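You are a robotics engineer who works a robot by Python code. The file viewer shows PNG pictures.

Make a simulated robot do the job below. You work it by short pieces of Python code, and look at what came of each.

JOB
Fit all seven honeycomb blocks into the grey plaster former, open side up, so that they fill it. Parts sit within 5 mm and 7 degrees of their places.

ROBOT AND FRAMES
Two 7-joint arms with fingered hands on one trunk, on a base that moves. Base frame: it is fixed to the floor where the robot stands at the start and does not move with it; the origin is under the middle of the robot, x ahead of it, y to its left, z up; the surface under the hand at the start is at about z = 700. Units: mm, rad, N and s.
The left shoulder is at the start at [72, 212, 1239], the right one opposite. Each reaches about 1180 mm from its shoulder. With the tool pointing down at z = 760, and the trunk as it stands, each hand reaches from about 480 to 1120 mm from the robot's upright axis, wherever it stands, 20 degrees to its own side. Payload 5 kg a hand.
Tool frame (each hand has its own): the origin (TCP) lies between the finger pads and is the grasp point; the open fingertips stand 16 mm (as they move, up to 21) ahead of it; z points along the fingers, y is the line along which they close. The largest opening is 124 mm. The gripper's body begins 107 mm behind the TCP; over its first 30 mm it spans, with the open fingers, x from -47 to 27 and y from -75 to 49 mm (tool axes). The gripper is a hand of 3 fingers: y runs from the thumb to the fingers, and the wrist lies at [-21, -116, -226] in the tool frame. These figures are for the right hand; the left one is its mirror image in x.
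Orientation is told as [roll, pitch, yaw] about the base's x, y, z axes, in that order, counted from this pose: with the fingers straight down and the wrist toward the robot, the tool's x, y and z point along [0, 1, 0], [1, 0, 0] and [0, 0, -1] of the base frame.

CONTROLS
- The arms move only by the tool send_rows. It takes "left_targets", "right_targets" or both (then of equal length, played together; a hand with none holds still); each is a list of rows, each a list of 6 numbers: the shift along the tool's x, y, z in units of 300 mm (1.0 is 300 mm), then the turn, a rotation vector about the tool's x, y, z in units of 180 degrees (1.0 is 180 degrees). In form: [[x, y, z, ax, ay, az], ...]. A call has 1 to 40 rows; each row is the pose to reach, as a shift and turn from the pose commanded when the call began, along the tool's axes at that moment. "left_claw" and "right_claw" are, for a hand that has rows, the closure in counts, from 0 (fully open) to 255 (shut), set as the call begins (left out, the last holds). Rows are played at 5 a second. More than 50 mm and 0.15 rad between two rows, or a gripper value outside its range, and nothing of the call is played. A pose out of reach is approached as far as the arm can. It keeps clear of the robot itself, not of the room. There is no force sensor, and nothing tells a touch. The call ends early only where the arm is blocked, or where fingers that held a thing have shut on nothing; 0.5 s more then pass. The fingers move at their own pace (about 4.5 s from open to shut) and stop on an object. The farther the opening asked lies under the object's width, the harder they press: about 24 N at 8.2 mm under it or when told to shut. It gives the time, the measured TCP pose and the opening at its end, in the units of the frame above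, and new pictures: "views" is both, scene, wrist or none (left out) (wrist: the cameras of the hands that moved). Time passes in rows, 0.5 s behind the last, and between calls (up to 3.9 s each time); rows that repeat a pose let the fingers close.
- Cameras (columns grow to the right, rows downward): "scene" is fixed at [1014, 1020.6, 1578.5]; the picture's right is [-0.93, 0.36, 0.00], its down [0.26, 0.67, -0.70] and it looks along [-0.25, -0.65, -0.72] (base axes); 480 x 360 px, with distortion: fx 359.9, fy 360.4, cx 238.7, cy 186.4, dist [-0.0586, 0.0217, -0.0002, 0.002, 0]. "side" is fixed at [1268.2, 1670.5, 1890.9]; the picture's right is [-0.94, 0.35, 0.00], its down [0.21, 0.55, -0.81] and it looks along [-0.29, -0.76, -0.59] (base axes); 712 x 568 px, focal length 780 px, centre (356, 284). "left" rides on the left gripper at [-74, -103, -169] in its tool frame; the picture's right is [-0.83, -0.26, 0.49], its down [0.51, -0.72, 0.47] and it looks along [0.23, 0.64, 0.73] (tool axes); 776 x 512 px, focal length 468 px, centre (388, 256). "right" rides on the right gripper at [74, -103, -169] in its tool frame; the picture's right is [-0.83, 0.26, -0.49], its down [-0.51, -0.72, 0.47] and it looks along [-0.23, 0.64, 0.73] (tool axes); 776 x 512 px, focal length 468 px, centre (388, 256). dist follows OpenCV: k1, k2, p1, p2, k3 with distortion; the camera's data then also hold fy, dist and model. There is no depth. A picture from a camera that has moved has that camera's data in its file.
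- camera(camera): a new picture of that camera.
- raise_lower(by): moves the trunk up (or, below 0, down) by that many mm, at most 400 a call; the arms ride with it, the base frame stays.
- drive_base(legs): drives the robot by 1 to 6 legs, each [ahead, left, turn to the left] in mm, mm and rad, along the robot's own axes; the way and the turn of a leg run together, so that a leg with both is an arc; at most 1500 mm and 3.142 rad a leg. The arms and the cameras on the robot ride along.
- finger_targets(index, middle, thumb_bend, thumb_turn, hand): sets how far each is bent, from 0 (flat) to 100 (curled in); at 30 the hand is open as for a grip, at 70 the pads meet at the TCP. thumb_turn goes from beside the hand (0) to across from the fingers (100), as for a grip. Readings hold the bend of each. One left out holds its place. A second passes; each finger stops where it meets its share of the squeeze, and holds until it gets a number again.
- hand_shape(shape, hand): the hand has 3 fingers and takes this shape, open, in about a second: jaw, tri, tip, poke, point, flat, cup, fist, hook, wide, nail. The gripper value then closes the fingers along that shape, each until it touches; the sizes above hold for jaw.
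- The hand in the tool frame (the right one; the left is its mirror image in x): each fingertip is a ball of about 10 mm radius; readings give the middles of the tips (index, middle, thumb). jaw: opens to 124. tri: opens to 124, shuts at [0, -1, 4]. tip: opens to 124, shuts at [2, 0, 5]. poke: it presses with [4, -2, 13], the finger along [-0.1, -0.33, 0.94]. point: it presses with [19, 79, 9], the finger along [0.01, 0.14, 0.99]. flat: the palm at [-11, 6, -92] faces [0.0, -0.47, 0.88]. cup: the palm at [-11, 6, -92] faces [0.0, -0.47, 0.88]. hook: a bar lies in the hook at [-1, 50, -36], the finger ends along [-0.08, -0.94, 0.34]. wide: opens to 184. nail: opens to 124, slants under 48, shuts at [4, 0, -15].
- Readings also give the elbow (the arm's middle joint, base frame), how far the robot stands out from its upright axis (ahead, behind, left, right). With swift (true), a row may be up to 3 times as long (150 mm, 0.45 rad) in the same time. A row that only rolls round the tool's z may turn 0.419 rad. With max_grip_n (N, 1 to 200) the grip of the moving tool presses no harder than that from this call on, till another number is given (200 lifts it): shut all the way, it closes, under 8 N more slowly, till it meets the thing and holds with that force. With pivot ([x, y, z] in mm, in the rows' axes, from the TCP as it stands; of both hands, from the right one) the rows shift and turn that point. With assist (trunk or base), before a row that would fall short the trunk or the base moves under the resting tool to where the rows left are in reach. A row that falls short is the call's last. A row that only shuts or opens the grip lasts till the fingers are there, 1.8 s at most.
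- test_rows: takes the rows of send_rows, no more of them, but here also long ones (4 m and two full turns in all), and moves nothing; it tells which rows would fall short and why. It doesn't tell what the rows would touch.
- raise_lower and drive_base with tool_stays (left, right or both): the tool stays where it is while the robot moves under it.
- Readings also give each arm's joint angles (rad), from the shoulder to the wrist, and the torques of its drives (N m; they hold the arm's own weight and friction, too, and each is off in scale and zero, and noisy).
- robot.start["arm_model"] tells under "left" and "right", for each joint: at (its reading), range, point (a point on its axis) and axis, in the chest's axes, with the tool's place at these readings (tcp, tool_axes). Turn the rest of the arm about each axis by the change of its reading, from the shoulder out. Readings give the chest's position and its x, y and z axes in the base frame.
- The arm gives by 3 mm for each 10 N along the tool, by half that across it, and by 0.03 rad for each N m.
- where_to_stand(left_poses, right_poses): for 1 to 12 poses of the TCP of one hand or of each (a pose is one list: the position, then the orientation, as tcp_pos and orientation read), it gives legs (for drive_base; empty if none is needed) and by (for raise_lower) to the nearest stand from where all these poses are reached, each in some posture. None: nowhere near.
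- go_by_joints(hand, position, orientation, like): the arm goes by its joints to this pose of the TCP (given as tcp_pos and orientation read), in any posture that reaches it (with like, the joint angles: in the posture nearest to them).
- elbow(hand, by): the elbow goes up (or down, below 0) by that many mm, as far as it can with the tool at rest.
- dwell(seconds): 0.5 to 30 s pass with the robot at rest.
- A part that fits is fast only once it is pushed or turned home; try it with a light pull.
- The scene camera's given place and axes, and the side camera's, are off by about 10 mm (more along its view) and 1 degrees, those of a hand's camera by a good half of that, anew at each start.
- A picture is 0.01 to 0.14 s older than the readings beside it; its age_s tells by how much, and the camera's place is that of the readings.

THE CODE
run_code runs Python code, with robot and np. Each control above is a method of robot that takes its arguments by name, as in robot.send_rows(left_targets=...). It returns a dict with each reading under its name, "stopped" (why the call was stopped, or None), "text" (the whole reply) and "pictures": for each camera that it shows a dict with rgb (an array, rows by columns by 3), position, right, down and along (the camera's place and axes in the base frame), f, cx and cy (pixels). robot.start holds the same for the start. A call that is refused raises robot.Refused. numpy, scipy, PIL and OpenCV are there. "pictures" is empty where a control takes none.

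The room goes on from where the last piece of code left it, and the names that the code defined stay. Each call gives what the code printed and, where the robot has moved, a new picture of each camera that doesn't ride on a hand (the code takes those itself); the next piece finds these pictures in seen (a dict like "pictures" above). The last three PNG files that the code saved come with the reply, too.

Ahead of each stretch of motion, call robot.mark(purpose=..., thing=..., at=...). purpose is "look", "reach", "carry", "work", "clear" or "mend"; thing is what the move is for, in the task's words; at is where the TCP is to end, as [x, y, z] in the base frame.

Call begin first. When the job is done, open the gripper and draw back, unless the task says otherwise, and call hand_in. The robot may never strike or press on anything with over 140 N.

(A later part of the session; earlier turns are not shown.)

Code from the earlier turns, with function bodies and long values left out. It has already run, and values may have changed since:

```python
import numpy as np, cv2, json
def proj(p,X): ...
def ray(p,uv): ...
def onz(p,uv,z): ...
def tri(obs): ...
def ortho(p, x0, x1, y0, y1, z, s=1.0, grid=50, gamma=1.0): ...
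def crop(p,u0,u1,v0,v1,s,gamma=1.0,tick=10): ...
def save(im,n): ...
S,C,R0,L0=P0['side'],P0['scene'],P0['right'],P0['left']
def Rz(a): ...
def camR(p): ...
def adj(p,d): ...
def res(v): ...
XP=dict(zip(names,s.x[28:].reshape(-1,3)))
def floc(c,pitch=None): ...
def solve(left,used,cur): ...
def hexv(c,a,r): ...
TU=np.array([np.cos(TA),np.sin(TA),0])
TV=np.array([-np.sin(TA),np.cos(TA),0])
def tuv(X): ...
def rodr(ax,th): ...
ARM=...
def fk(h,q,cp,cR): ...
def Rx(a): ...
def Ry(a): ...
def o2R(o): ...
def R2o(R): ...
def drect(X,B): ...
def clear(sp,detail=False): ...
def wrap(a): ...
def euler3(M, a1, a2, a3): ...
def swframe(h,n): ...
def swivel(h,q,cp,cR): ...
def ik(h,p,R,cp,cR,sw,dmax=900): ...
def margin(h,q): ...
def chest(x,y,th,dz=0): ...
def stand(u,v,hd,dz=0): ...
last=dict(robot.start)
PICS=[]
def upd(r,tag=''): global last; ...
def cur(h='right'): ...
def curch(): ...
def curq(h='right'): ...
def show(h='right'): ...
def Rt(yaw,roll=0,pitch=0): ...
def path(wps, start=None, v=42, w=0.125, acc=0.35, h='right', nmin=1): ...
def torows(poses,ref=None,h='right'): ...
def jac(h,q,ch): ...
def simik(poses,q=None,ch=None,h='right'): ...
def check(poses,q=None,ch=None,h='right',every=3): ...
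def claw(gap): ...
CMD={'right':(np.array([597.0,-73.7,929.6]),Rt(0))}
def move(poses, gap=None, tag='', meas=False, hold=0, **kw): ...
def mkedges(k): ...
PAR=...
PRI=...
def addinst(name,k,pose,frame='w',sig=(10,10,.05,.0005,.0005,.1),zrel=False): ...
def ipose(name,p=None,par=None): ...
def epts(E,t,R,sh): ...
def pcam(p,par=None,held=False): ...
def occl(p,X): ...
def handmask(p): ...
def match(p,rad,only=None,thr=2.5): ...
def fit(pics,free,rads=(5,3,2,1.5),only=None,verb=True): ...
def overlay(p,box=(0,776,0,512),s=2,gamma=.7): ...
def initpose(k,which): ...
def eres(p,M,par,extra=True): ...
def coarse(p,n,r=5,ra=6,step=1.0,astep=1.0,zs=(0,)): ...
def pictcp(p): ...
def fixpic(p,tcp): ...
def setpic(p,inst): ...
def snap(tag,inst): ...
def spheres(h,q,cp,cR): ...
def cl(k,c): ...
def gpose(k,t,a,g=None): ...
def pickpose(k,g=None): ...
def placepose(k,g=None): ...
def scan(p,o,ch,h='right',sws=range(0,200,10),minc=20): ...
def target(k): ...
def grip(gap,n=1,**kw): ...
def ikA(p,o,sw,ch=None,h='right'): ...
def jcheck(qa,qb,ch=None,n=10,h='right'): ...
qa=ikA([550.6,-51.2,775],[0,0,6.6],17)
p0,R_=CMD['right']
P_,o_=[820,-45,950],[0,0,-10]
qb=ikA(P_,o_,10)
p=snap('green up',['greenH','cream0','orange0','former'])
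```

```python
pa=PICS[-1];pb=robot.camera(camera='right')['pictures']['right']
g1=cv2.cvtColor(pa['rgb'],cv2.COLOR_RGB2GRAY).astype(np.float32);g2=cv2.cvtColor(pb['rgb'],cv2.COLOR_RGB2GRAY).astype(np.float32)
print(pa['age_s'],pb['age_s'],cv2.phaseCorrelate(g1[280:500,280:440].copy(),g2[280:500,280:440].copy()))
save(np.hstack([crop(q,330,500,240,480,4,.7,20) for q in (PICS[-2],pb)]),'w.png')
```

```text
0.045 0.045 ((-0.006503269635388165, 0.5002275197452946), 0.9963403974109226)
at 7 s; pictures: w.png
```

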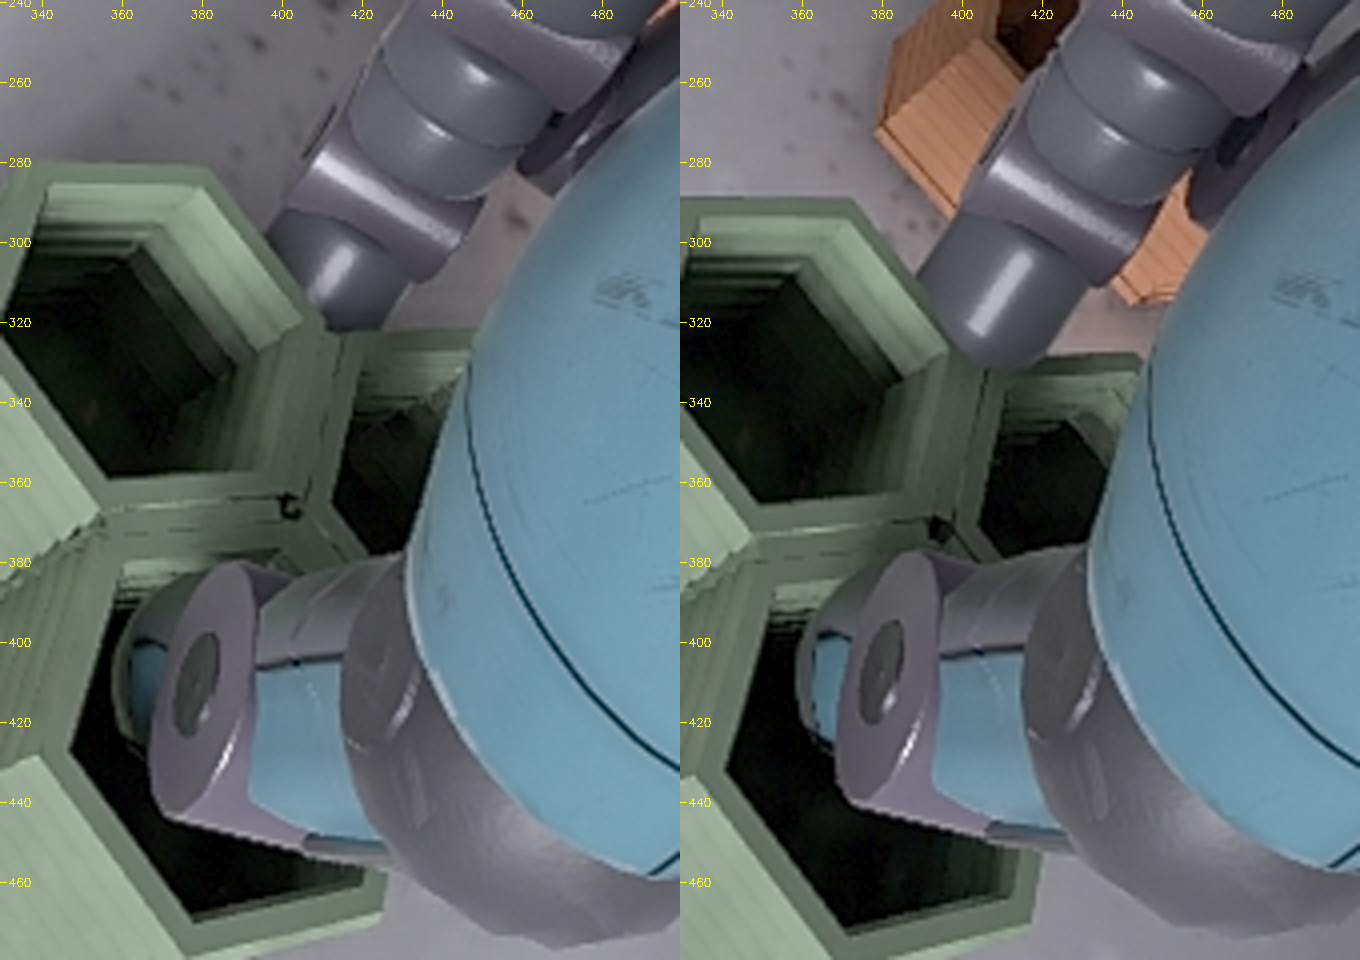

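```python
p0,R_=cur()
robot.mark(purpose='mend',thing='green honeycomb block',at=[p0[0],p0[1],733.0])
o_=np.degrees(R2o(R_));o_[:2]=0
move(path([([p0[0],p0[1],741.0],o_)],v=30,acc=.5),meas=True)
p=snap('green down',['greenH','cream0']);save(overlay(p,(250,560,200,512),3),'w.png')
```

```text
t 8.5 stopped None tcp [559.5, -50.9, 742.9] ori [0.11 0.   6.7 ] gap 28.3 [[1.3, 23.0, 4.6], [-12.8, -3.4, -70.8], [-0.1, -23.1, 2.4]] [61.0, 100.0, 62.0, 100.0]
  q [ 0.503  0.234 -0.471  2.208 -0.031 -1.529  0.421] sw 15.4 clear {'b1': (83, 4), 'wall': (11, 19)} chest [  54.9   -0.1 1248.9] base [-1.9, -0.7, -0.0] tq [16.53, 0.45, 2.24, 20.46, -0.36, 1.35, 0.32]
at 9 s; pictures: scene, side, w.png
```

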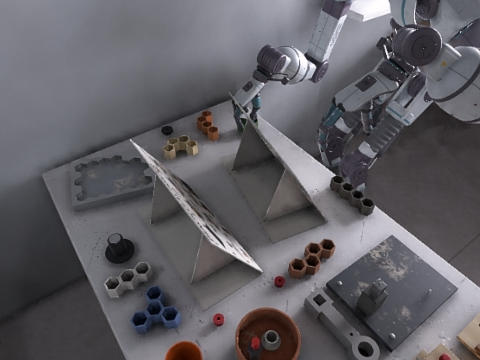

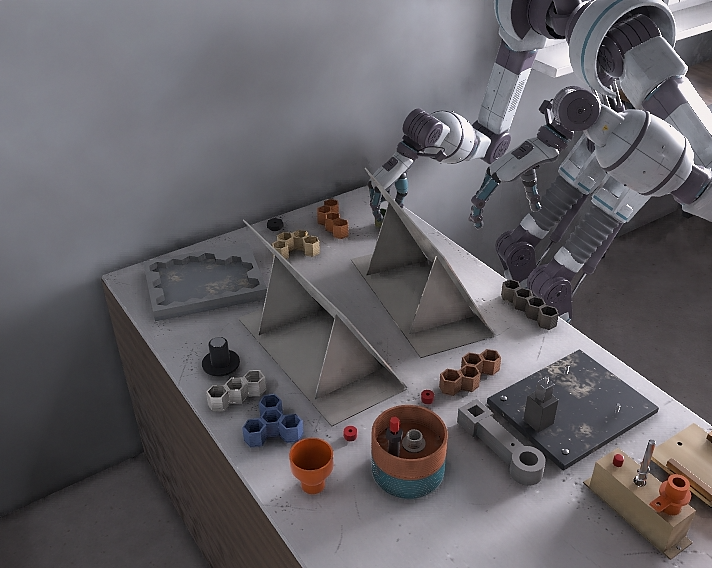

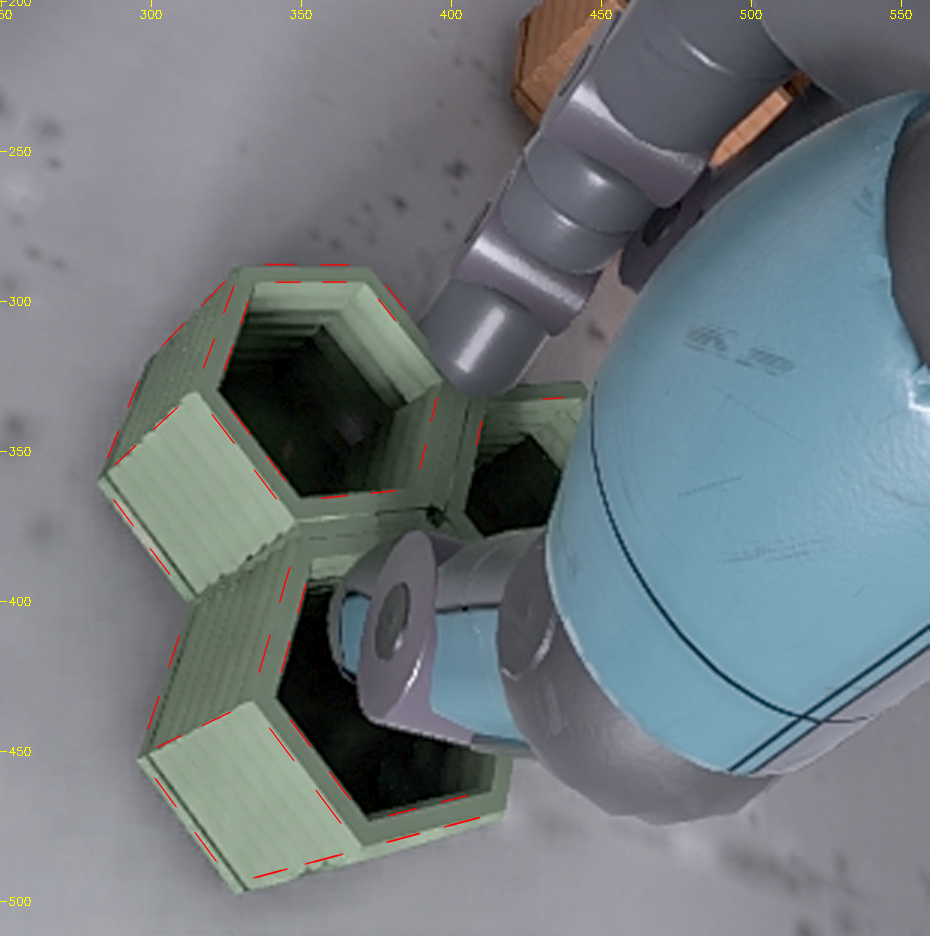

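```python
p0,R_=CMD['right'];print(p0)
move([(p0+[0,0,-1.5],R_)]*4+[(p0+[0,0,-5],R_),(p0+[0,0,-9.5],R_)],gap=40)
grip(0,n=4)
p=snap('green shut2',['greenH','cream0']);PAR['greenH'][2]=8;PRI['greenH'][0][2]=8;coarse(p,'greenH',3,4,zs=(-2,-1,0,1,2));fit([p],['greenH','n_green shut2'],rads=(3,2,1.5));save(overlay(p,(250,560,200,512),3),'w.png')
```

```text
[559.071 -51.567 742.195]
t 10.2 stopped None tcp [559.1, -51.5, 732.9] ori [0.11 0.   6.7 ] gap 41.4 [[0.7, 30.1, 5.0], [-13.5, -5.5, -58.6], [0.6, -31.0, 2.9]] [56.0, 94.0, 56.0, 100.0]
  q [ 0.49   0.236 -0.473  2.194 -0.035 -1.501  0.424] sw 15.3 clear {'b1': (81, 4), 'wall': (12, 19), 'table': (84, 6)} chest [  54.6    0.1 1248.9] base [-1.9, -0.7, -0.0] tq [15.75, 1.31, 1.52, 20.42, -0.43, 1.09, 0.22]
t 11.9 stopped None tcp [559.2, -51.6, 732.7] ori [0.11 0.   6.7 ] gap 27.9 [[1.7, 22.1, 4.8], [-11.6, -4.3, -67.5], [0.3, -24.6, 2.9]] [61.0, 99.0, 61.0, 100.0]
  q [ 0.49   0.237 -0.473  2.194 -0.037 -1.501  0.424] sw 15.4 clear {'b1': (82, 4), 'wall': (11, 19), 'table': (84, 6)} chest [  54.7    0.1 1248.9] base [-1.9, -0.7, -0.0] tq [16.99, 0.26, 1.82, 20.67, -0.32, 1.15, 0.34]
  coarse greenH 50 3.39 [-1.  0.  1.] 0.0
  green shut2 {'greenH': (38, 0.23), 'cream0': (95, 0.21)}
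   greenH [-11.36   1.71   9.76   0.64   0.42  32.4 ] +- [0.17 0.14 0.38 0.21 0.2  0.17]
   n_green shut2 [-0.42  0.22  0.11 -0.04 -0.08 -0.03] +- [0.24 0.24 0.28 0.03 0.04 0.05]
at 12 s; pictures: scene, side, w.png
```

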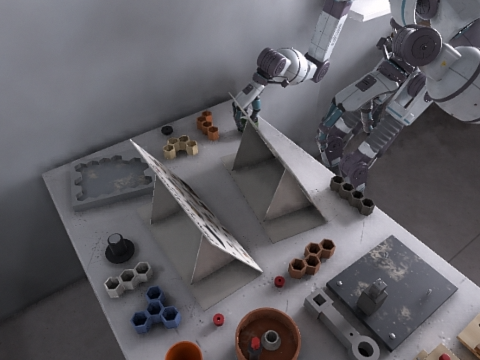

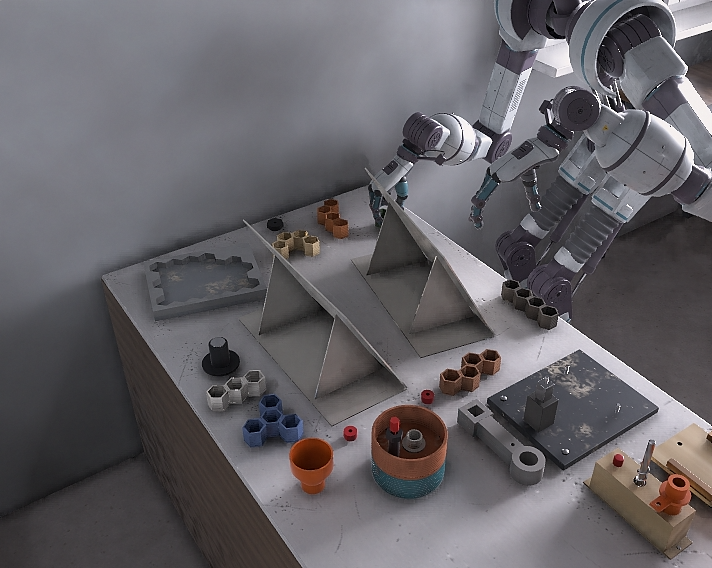

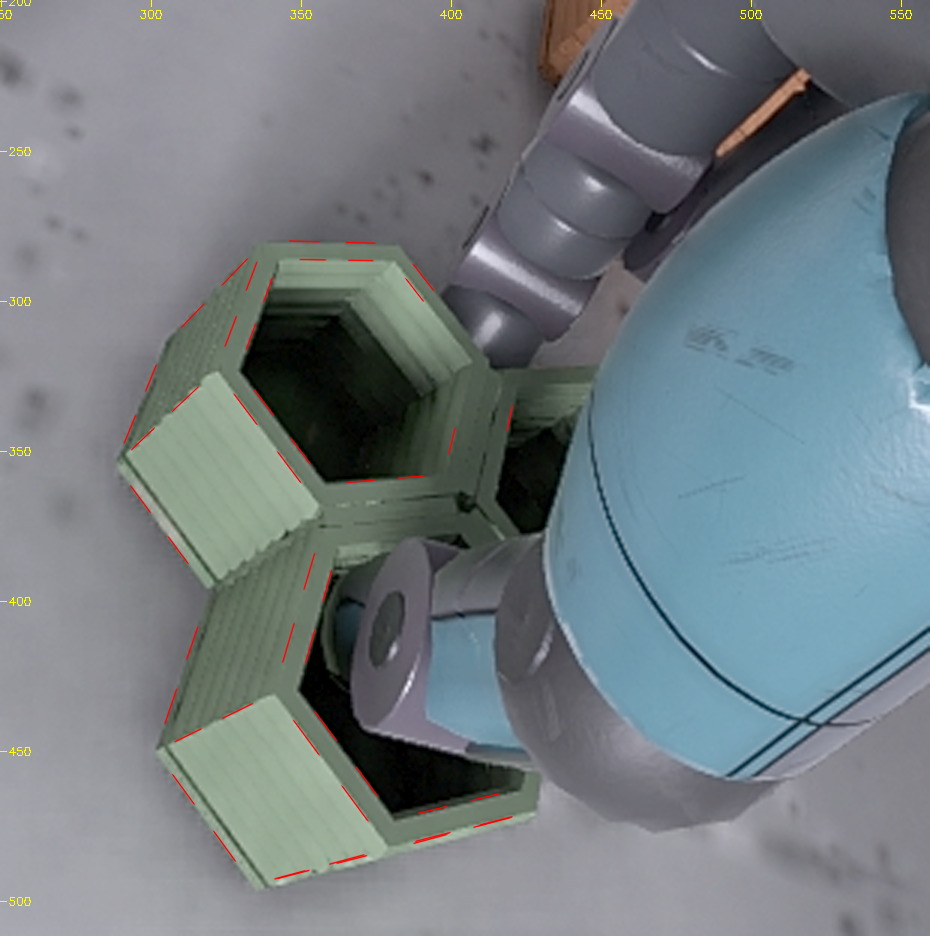

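```python
p0,R_=cur()
P_,o_=[840,-48,905],[0,0,-8]
ps=path([(p0+[2,0,45],[0,0,6.6]),([640,-55,830],[0,0,3]),(P_,o_)]);qe=check(ps,every=1)
def drivecheck(q,pose,s0,s1,n=12):
    for f in np.linspace(0,1,n+1):
        s_=np.array(s0)+(np.array(s1)-s0)*f;ch=stand(*s_);q=simik([pose],q,ch)[-1][0];print('  ',s_.round(0),q.round(2),'sw %.0f'%np.degrees(swivel('right',q,*ch)),clear(spheres('right',q,*ch),True),'L',clear(spheres('left',curq('left'),*ch),True))
    return q
qd=drivecheck(qe,ps[-1],(0,0,0),(140,200,60))
pp,oo=placepose('green')
check(path([(pp+[0,0,45],oo),(pp,oo)],start=ps[-1]),qd,stand(140,200,60))
```

```text
0 [560. -52. 751.] q [ 0.51  0.23 -0.47  2.22 -0.03 -1.55  0.42] sw 15 {'b1': (83, 5), 'wall': (12, 19)} 
   1 [564. -52. 786.] q [ 0.56  0.21 -0.46  2.26 -0.01 -1.63  0.41] sw 15 {'b1': (83, 5), 'wall': (14, 19)} 
   2 [597. -54. 811.] q [ 0.64  0.19 -0.44  2.22  0.   -1.69  0.4 ] sw 15 {'b1': (87, 4), 'wall': (17, 19)} 
   3 [635. -55. 828.] q [ 0.72  0.16 -0.42  2.15  0.01 -1.71  0.4 ] sw 15 {'b1': (90, 4), 'wall': (20, 19)} 
   4 [672. -55. 846.] q [ 0.8   0.13 -0.4   2.08  0.01 -1.73  0.41] sw 15 {'wall': (24, 19)} 
   5 [710. -54. 863.] q [ 0.88  0.11 -0.39  2.   -0.   -1.74  0.41] sw 15 {'b1': (85, 9), 'wall': (27, 19)} 
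   6 [748. -53. 878.] q [ 0.96  0.08 -0.38  1.9  -0.01 -1.74  0.42] sw 14 {'b1': (77, 9), 'wall': (31, 19)} 
   7 [787. -51. 891.] q [ 1.03  0.06 -0.37  1.8  -0.03 -1.72  0.44] sw 14 {'b1': (86, 9), 'wall': (35, 19)} 
   8 [822. -49. 901.] q [ 1.1   0.03 -0.36  1.7  -0.04 -1.7   0.46] sw 14 {'wall': (40, 19)} 
   9 [840. -48. 905.] q [ 1.13  0.02 -0.36  1.65 -0.05 -1.69  0.47] sw 14 {'wall': (42, 19)} 
   [0. 0. 0.] [ 1.13  0.02 -0.36  1.65 -0.05 -1.69  0.47] sw 14 {'wall': (41, 19)} L {}
   [12. 17.  5.] [ 1.08  0.12 -0.27  1.75 -0.03 -1.72  0.46] sw 14 {'wall': (44, 19)} L {}
   [23. 33. 10.] [ 1.01  0.21 -0.18  1.84  0.   -1.75  0.45] sw 15 {'wall': (47, 19)} L {}
   [35. 50. 15.] [ 0.94  0.29 -0.06  1.92  0.04 -1.78  0.44] sw 17 {'wall': (50, 19)} L {}
   [47. 67. 20.] [ 0.86  0.36  0.07  1.99  0.08 -1.8   0.43] sw 18 {'wall': (54, 19)} L {}
   [58. 83. 25.] [ 0.76  0.42  0.21  2.05  0.13 -1.81  0.42] sw 19 {'wall': (59, 19)} L {}
   [ 70. 100.  30.] [ 0.65  0.46  0.38  2.1   0.18 -1.81  0.4 ] sw 21 {'wall': (69, 19)} L {}
   [ 82. 117.  35.] [ 0.54  0.48  0.56  2.15  0.23 -1.81  0.37] sw 22 {'wall': (83, 19)} L {}
   [ 93. 133.  40.] [ 0.43  0.48  0.75  2.18  0.28 -1.8   0.33] sw 22 {'b1': (87, 13), 'table': (89, 19)} L {}
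   [105. 150.  45.] [ 0.34  0.45  0.94  2.2   0.33 -1.79  0.28] sw 22 {'b1': (80, 13), 'table': (87, 19)} L {}
   [117. 167.  50.] [ 0.25  0.42  1.13  2.21  0.38 -1.78  0.22] sw 22 {'b1': (73, 13), 'table': (86, 19)} L {}
   [128. 183.  55.] [ 0.18  0.38  1.31  2.2   0.43 -1.77  0.17] sw 22 {'b1': (66, 13), 'table': (85, 19)} L {}
   [140. 200.  60.] [ 0.12  0.33  1.48  2.18  0.48 -1.76  0.11] sw 22 {'b1': (58, 13), 'table': (86, 19)} L {}
   2 [927. -36. 898.] q [ 0.2   0.46  1.35  2.01  0.3  -1.72  0.25] sw 21 {'b1': (16, 14)} 
   5 [1035.  -21.  858.] q [ 0.33  0.58  1.19  1.72  0.11 -1.6   0.44] sw 20 {'b1': (4, 19)} 
   7 [1078.  -15.  797.] q [ 0.39  0.59  1.11  1.54  0.02 -1.47  0.53] sw 20 {'b1': (-19, 19), 'b2': (58, 9), 'wall': (84, 5)} 
   8 [1079.  -15.  764.] q [ 0.39  0.57  1.1   1.5   0.01 -1.41  0.54] sw 20 {'b1': (-18, 19), 'b2': (58, 9), 'wall': (84, 5)} 
   9 [1079.  -15.  747.] q [ 0.38  0.56  1.1   1.48  0.01 -1.37  0.54] sw 20 {'b1': (-18, 19), 'b2': (60, 9), 'wall': (84, 5)}
at 12 s; pictures: none, as the robot has not moved
```

```python
def goj(p,o,sw,tag='',q=None):
    q=ikA(p,o,sw) if q is None else q
    r=robot.go_by_joints(hand='right',position=[float(x) for x in p],orientation=np.radians(o).tolist(),like=q.tolist());upd(r,tag)
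    CMD['right']=(np.array(p,float),o2R(np.radians(o)))
    if r['stopped']: print(r['text']);CMD['right']=cur()
    print('asked q',q);show();return r
robot.mark(purpose='carry',thing='green honeycomb block',at=placepose('green')[0].tolist())
p0,R_=CMD['right']
move([(p0+[0,0,15],R_),(p0+[3,0,50],R_),(p0+[12,0,80],R_)])
goj(P_,o_,10)
p=snap('green lane',['greenH','former']);fit([p],['greenH','n_green lane'],rads=(4,3,2,1.5));save(overlay(p),'w.png')
```

```text
t 13.0 stopped None tcp [572.3, -51.9, 811.1] ori [0.11 0.   6.7 ] gap 27.9 [[1.7, 22.1, 4.8], [-11.9, -3.3, -69.4], [0.3, -24.6, 2.9]] [61.0, 100.0, 61.0, 100.0]
  q [ 0.62   0.227 -0.471  2.269  0.021 -1.693  0.428] sw 17.2 clear {'b1': (83, 5), 'wall': (1, 19)} chest [  54.1   -0.7 1250. ] base [-1.8, -0.7, -0.0] tq [19.45, -0.06, 1.98, 18.62, -0.37, 1.32, 0.34]
t: 14.8
left_tcp_pos: [489.9, 437.3, 1012.2]
left_orientation: [0.0, 0.001, -0.001]
left_finger_gap: 123.5
left_shape: jaw
left_bend: [30.0, 30.0, 30.0, 97.0]
left_fingertips: [[-9.1, 70.2, 4.1], [16.1, 71.4, 4.5], [-0.6, -72.3, 1.8]]
left_joint angles: [0.15, 1.058, 0.62, 2.429, 1.079, -1.529, 0.494]
left_joint torques: [12.67, 23.85, 16.21, 2.08, -0.3, 1.29, -0.17]
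left_elbow: [33.1, 638.3, 1024.9]
right_tcp_pos: [672.2, -27.2, 825.2]
right_orientation: [0.006, 0.024, 0.064]
right_finger_gap: 27.9
right_shape: tip
right_bend: [61.0, 100.0, 61.0, 100.0]
right_fingertips: [[1.7, 22.1, 4.8], [-11.9, -3.3, -69.4], [0.3, -24.6, 2.9]]
right_joint angles: [0.869, 0.237, -0.548, 2.03, 0.113, -1.686, 0.555]
right_joint torques: [28.74, 1.01, 4.48, 17.82, -0.56, 0.94, 0.28]
right_elbow: [279.9, -304.0, 816.9]
trunk travel left (down, up): [-433.0, 130.0]
robot x, y, heading: [-1.8, -0.8, -0.0]
stands out: [730.0, 260.0, 734.0, 388.0]
chest position: [55.0, 0.1, 1248.4]
chest axes: [[0.8894, -0.0002, -0.4572], [-0.0002, 1.0, -0.0008], [0.4572, 0.0008, 0.8894]]
stopped (right hand): the arm was blocked; the commanded pose is now the measured one
asked q [ 1.116 -0.02  -0.318  1.646 -0.1   -1.679  0.42 ]
t 14.8 stopped stopped (right hand): the arm was blocked; the commanded pose is now the measured one tcp [672.2, -27.2, 825.2] ori [0.34 1.38 3.67] gap 27.9 [[1.7, 22.1, 4.8], [-11.9, -3.3, -69.4], [0.3, -24.6, 2.9]] [61.0, 100.0, 61.0, 100.0]
  q [ 0.869  0.237 -0.548  2.03   0.113 -1.686  0.555] sw 24.2 clear {'b1': (67, 3), 'wall': (-26, 19)} chest [  55.     0.1 1248.4] base [-1.8, -0.8, -0.0] tq [28.74, 1.01, 4.48, 17.82, -0.56, 0.94, 0.28]
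  green lane {'greenH': (37, 0.23), 'former': (76, 0.11)}
   greenH [-11.45   1.69   9.87   0.46   0.31  32.53] +- [0.19 0.14 0.39 0.22 0.22 0.17]
   n_green lane [-0.1   0.2   0.13 -0.04 -0.01 -0.08] +- [0.26 0.25 0.28 0.03 0.03 0.04]
at 15 s; pictures: scene, side, w.png
```

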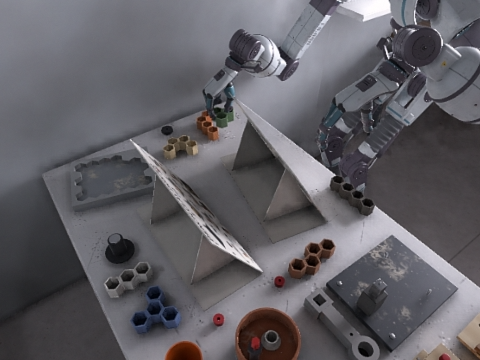

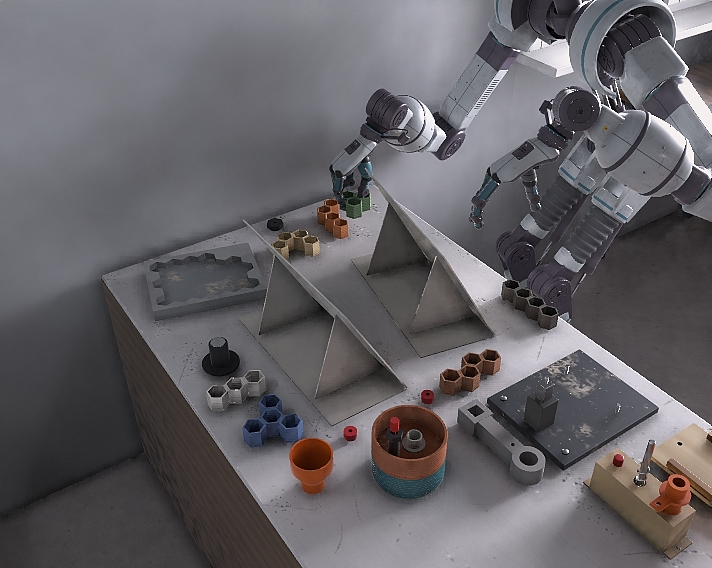

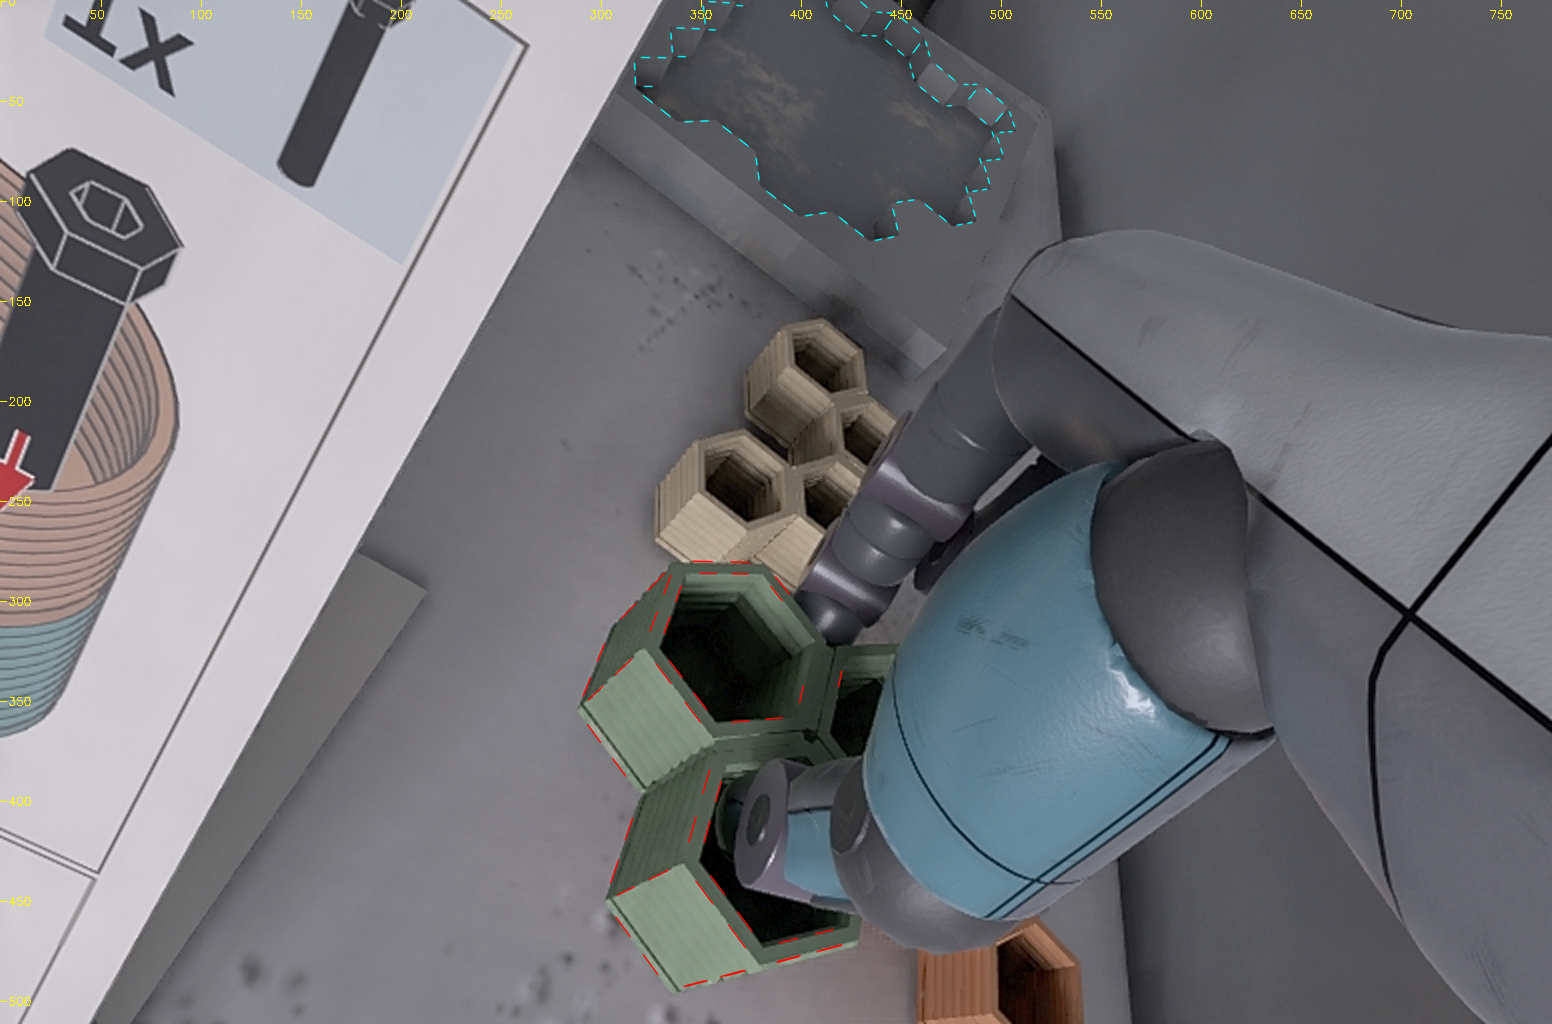

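```python
a=S['rgb'].astype(float);b=seen['side']['rgb'].astype(float);b*=a[350:].mean()/b[350:].mean()
d=np.clip(128+(b-a)*2,0,255).astype(np.uint8)
save(np.hstack([crop(seen['side'],300,510,130,380,3.5,.8,20),crop(d,300,510,130,380,3.5,1,20)]),'c1.png')
p=PICS[-1];c=pcam(p);print(proj(c,XP['t_b1br']),'seen about (213,296)')
for q,uv in [(PICS[0],(174,260.5)),(PICS[1],(286,146)),(p,(213,296))]: print(onz(pcam(q),uv,702))
print(tri([(pcam(PICS[1]),(120,349)),(pcam(PICS[0]),(16,488)),(pcam(PICS[2]),(132,300))]))
# which posture does a mid-range rule prefer?
rng=ARM['right']['rng'];mid=rng.mean(1);wd=rng[:,1]-rng[:,0]
for sw in range(0,70,10):
    q=ikA(P_,o_,sw);print(sw,q,((q-mid)**2).sum().round(3),(((q-mid)/wd)**2).sum().round(4))
```

```text
[213.844 299.39 ] seen about (213,296)
[707.73   65.764 702.   ]
[708.185  65.654 702.   ]
[706.887  65.51  702.   ]
(array([513.182,  56.727, 709.069]), [array([-0.1, -0.4]), array([-0. ,  0.1]), array([0.1, 0.4])])
0 [ 1.085 -0.14  -0.195  1.65  -0.226 -1.661  0.287] 4.598 0.3711
10 [ 1.116 -0.02  -0.316  1.65  -0.099 -1.683  0.419] 4.518 0.3484
20 [ 1.162  0.094 -0.441  1.65   0.03  -1.687  0.553] 4.531 0.3303
30 [ 1.222  0.202 -0.574  1.65   0.158 -1.675  0.686] 4.645 0.3173
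40 [ 1.299  0.301 -0.716  1.65   0.283 -1.646  0.816] 4.873 0.31
50 [ 1.392  0.387 -0.872  1.65   0.403 -1.601  0.941] 5.231 0.3092
60 [ 1.503  0.458 -1.041  1.65   0.516 -1.542  1.06 ] 5.736 0.3162
at 15 s; pictures: c1.png
```

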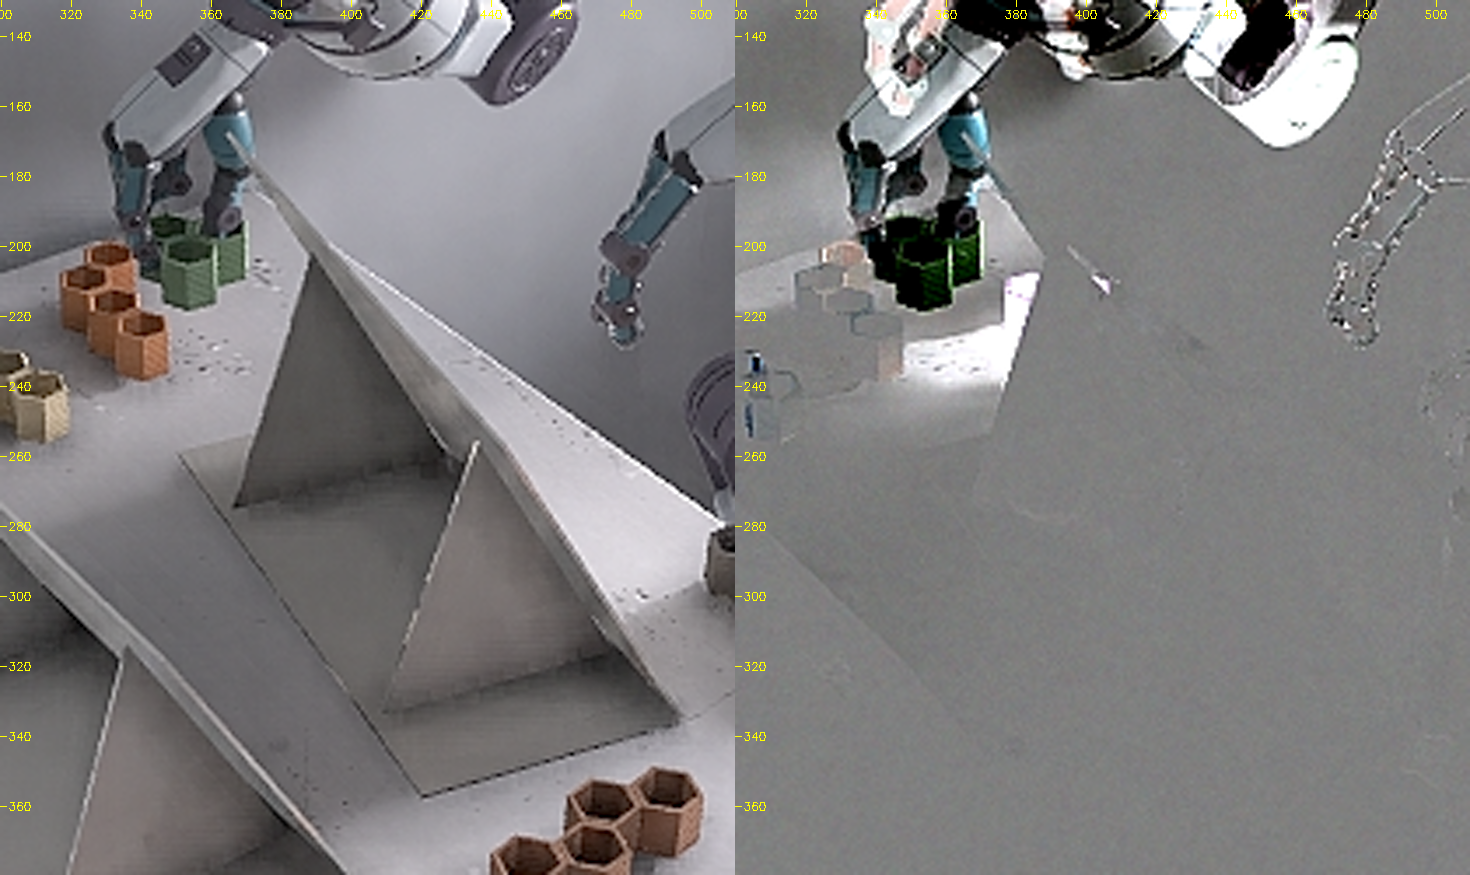

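```python
robot.mark(purpose='mend',thing='green honeycomb block',at=last['right_tcp_pos'])
r=upd(robot.elbow(hand='right',by=-27));show()
for P_,o_ in [([860,-55,870],[0,0,-10]),([900,-50,900],[0,0,-10])]:
    ps=path([([760,-58,845],[0,0,0]),(P_,o_)]);qe=check(ps,every=1)
    qd=drivecheck(qe,ps[-1],(0,0,0),(140,200,60),8)
```

```text
t 16.0 stopped None tcp [672.2, -30.3, 823.3] ori [0.34 1.38 3.67] gap 27.5 [[1.7, 22.1, 4.8], [-11.9, -3.3, -69.4], [0.3, -24.6, 2.9]] [61.0, 100.0, 61.0, 100.0]
  q [ 0.778  0.066 -0.398  2.032 -0.026 -1.695  0.346] sw 10.6 clear {'b1': (67, 3), 'wall': (57, 19)} chest [  54.7    0.2 1248.3] base [-1.9, -0.7, -0.0] tq [28.24, -2.67, 0.91, 18.91, -0.28, 1.39, 0.28]
   0 [686. -37. 827.] q [ 0.8   0.07 -0.38  2.01 -0.01 -1.69  0.34] sw 11 {'b1': (75, 3), 'wall': (53, 19)} 
   1 [712. -48. 833.] q [ 0.84  0.07 -0.36  1.96 -0.   -1.67  0.33] sw 11 {'b1': (67, 9), 'wall': (47, 19)} 
   2 [746. -57. 842.] q [ 0.9   0.07 -0.34  1.89 -0.01 -1.65  0.34] sw 12 {'b1': (54, 9), 'wall': (43, 19)} 
   3 [781. -58. 850.] q [ 0.96  0.05 -0.33  1.8  -0.02 -1.64  0.35] sw 11 {'b1': (52, 9), 'wall': (46, 19)} 
   4 [817. -57. 859.] q [ 1.03  0.02 -0.32  1.7  -0.06 -1.62  0.39] sw 11 {'b1': (69, 9), 'wall': (51, 19)} 
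   5 [845. -56. 866.] q [ 1.08 -0.   -0.32  1.62 -0.09 -1.61  0.43] sw 10 {'wall': (56, 19)} 
   6 [860. -55. 870.] q [ 1.11 -0.01 -0.32  1.57 -0.11 -1.6   0.45] sw 10 {'wall': (59, 19)} 
   [0. 0. 0.] [ 1.11 -0.01 -0.32  1.57 -0.11 -1.6   0.46] sw 10 {'wall': (59, 19)} L {}
   [18. 25.  8.] [ 1.02  0.12 -0.19  1.72 -0.07 -1.66  0.44] sw 12 {'wall': (63, 19)} L {}
   [35. 50. 15.] [ 0.92  0.25 -0.03  1.84 -0.02 -1.7   0.42] sw 14 {'wall': (68, 19)} L {}
   [52. 75. 22.] [ 0.8   0.35  0.16  1.95  0.05 -1.72  0.4 ] sw 16 {'b1': (89, 13), 'wall': (74, 19)} L {}
   [ 70. 100.  30.] [ 0.64  0.42  0.39  2.03  0.13 -1.73  0.38] sw 19 {'b1': (86, 13), 'wall': (85, 19), 'table': (88, 19)} L {}
   [ 88. 125.  38.] [ 0.48  0.45  0.65  2.09  0.2  -1.72  0.35] sw 21 {'b1': (80, 13), 'table': (86, 19)} L {}
   [105. 150.  45.] [ 0.33  0.43  0.92  2.13  0.28 -1.71  0.29] sw 22 {'b1': (72, 13), 'table': (85, 19)} L {}
   [122. 175.  52.] [ 0.21  0.38  1.18  2.13  0.36 -1.69  0.22] sw 23 {'b1': (62, 13), 'table': (85, 19)} L {}
   [140. 200.  60.] [ 0.11  0.32  1.43  2.11  0.45 -1.66  0.14] sw 24 {'b1': (51, 13), 'table': (88, 19)} L {}
   0 [687. -37. 826.] q [ 0.8   0.07 -0.38  2.01 -0.02 -1.69  0.34] sw 11 {'b1': (76, 3), 'wall': (53, 19)} 
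   1 [715. -49. 833.] q [ 0.84  0.07 -0.36  1.95 -0.01 -1.67  0.34] sw 11 {'b1': (64, 9), 'wall': (47, 19)} 
   2 [750. -57. 842.] q [ 0.9   0.06 -0.34  1.88 -0.01 -1.65  0.34] sw 12 {'b1': (52, 9), 'wall': (43, 19)} 
   3 [786. -58. 853.] q [ 0.97  0.04 -0.33  1.79 -0.02 -1.64  0.35] sw 11 {'b1': (55, 9), 'wall': (45, 19)} 
   4 [822. -57. 866.] q [ 1.04  0.02 -0.32  1.69 -0.04 -1.62  0.37] sw 11 {'b1': (77, 9), 'wall': (49, 19)} 
   5 [857. -55. 880.] q [ 1.12 -0.   -0.31  1.59 -0.07 -1.61  0.4 ] sw 11 {'wall': (53, 19)} 
   6 [886. -52. 893.] q [ 1.18 -0.02 -0.31  1.5  -0.09 -1.6   0.43] sw 11 {'wall': (57, 19)} 
   7 [900. -50. 900.] q [ 1.21 -0.03 -0.31  1.45 -0.1  -1.59  0.45] sw 10 {'wall': (60, 19)} 
   [0. 0. 0.] [ 1.21 -0.03 -0.31  1.46 -0.1  -1.59  0.45] sw 10 {'wall': (59, 19)} L {}
   [18. 25.  8.] [ 1.13  0.11 -0.19  1.61 -0.06 -1.65  0.42] sw 12 {'wall': (65, 19)} L {}
   [35. 50. 15.] [ 1.03  0.24 -0.04  1.74 -0.01 -1.7   0.4 ] sw 13 {'b1': (88, 13), 'wall': (70, 19)} L {}
   [52. 75. 22.] [ 0.91  0.36  0.14  1.85  0.05 -1.73  0.38] sw 15 {'b1': (84, 13), 'wall': (77, 19)} L {}
   [ 70. 100.  30.] [ 0.76  0.45  0.36  1.94  0.12 -1.75  0.36] sw 17 {'b1': (80, 13), 'wall': (87, 14)} L {}
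   [ 88. 125.  38.] [ 0.6   0.49  0.62  2.01  0.19 -1.76  0.32] sw 19 {'b1': (74, 13)} L {}
   [105. 150.  45.] [ 0.44  0.49  0.89  2.05  0.26 -1.75  0.26] sw 19 {'b1': (62, 14), 'table': (86, 19)} L {}
   [122. 175.  52.] [ 0.32  0.46  1.17  2.06  0.32 -1.74  0.18] sw 19 {'b1': (47, 14), 'table': (84, 19)} L {}
   [140. 200.  60.] [ 0.21  0.42  1.44  2.05  0.39 -1.73  0.09] sw 19 {'b1': (30, 14), 'table': (85, 19)} L {}
at 16 s; pictures: scene, side
```

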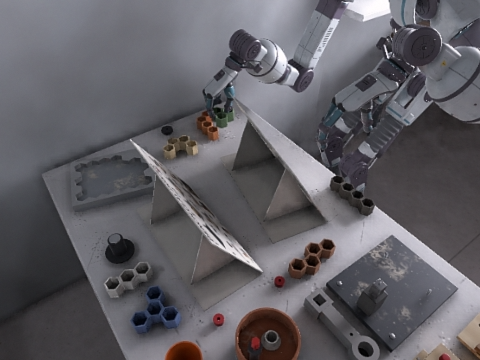

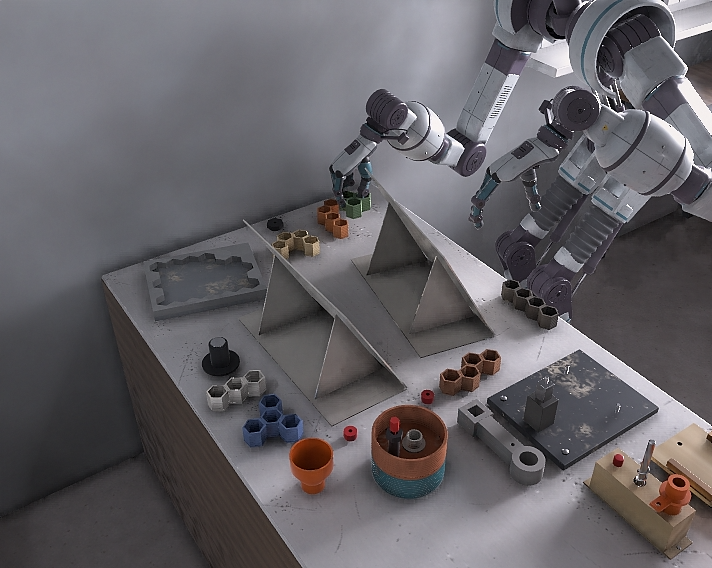

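```python
robot.mark(purpose='carry',thing='green honeycomb block',at=placepose('green')[0].tolist())
P_,o_=[860,-55,870],[0,0,-10]
ps=path([([760,-58,845],[0,0,0]),(P_,o_)]);move(ps,meas=True)
p=snap('green lane2',['greenH','former']);fit([p],['greenH','n_green lane2'],rads=(4,3,2,1.5));save(overlay(p),'w.png')
def legto(u,v,hd):
    x,y,th=last['robot x, y, heading'];X=u*TU+v*TV;d=Rz(-th)[:2,:2]@(X[:2]-[x,y]);a=np.radians(hd)-th
    if abs(a)>1e-3: d=np.linalg.solve(np.array([[np.sin(a),np.cos(a)-1],[1-np.cos(a),np.sin(a)]])/a,d)
    return [float(d[0]),float(d[1]),float(a)]
print(legto(15,75,10),legto(140,200,60))
```

```text
t: 17.4
left_tcp_pos: [489.7, 436.6, 1013.9]
left_orientation: [0.0, 0.001, -0.001]
left_finger_gap: 123.5
left_shape: jaw
left_bend: [30.0, 30.0, 30.0, 97.0]
left_fingertips: [[-9.1, 70.2, 4.1], [16.1, 71.4, 4.5], [-0.6, -72.3, 1.8]]
left_joint angles: [0.15, 1.059, 0.62, 2.429, 1.077, -1.527, 0.494]
left_joint torques: [12.54, 24.44, 16.14, 1.97, -0.26, 1.24, -0.13]
left_elbow: [33.1, 638.3, 1024.9]
right_tcp_pos: [750.7, -53.3, 841.9]
right_orientation: [-0.004, 0.006, 0.004]
right_finger_gap: 27.5
right_shape: tip
right_bend: [61.0, 100.0, 61.0, 100.0]
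right_fingertips: [[1.7, 22.1, 4.8], [-11.9, -3.3, -69.4], [0.3, -24.6, 2.9]]
right_joint angles: [0.977, 0.211, -0.49, 1.868, 0.119, -1.646, 0.522]
right_joint torques: [33.58, 0.09, 4.71, 18.84, -0.53, 1.38, 0.32]
right_elbow: [325.3, -296.3, 841.7]
right joints allow a turn about the tool's z of: [1.396, -3.84]
trunk travel left (down, up): [-433.0, 131.0]
robot x, y, heading: [-1.8, -0.8, -0.0]
stands out: [807.0, 260.0, 733.0, 376.0]
chest position: [54.5, 1.0, 1248.0]
chest axes: [[0.8892, -0.0002, -0.4576], [0.0001, 1.0, -0.0003], [0.4576, 0.0002, 0.8892]]
stopped in row 5 (right hand): the arm was blocked; the commanded pose is now the measured one
t 17.4 stopped stopped in row 5 (right hand): the arm was blocked; the commanded pose is now the measured one tcp [750.7, -53.3, 841.9] ori [-0.23  0.34  0.23] gap 27.5 [[1.7, 22.1, 4.8], [-11.9, -3.3, -69.4], [0.3, -24.6, 2.9]] [61.0, 100.0, 61.0, 100.0]
  q [ 0.977  0.211 -0.49   1.868  0.119 -1.646  0.522] sw 23.9 clear {'b1': (49, 9), 'wall': (-26, 19)} chest [  54.5    1.  1248. ] base [-1.8, -0.8, -0.0] tq [33.58, 0.09, 4.71, 18.84, -0.53, 1.38, 0.32]
  green lane2 {'greenH': (40, 0.34), 'former': (91, 0.2)}
   greenH [-11.61   1.98  11.04  -0.03   1.03  32.05] +- [0.18 0.14 0.41 0.26 0.2  0.18]
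   n_green lane2 [ 0.23 -0.26  0.38 -0.04 -0.   -0.05] +- [0.25 0.23 0.27 0.03 0.03 0.04]
[5.686285997589191, 77.12796173635506, 0.17453292519943295] [202.2444791130495, 158.78431239977047, 1.0471975511965976]
at 17 s; pictures: scene, side, w.png
```

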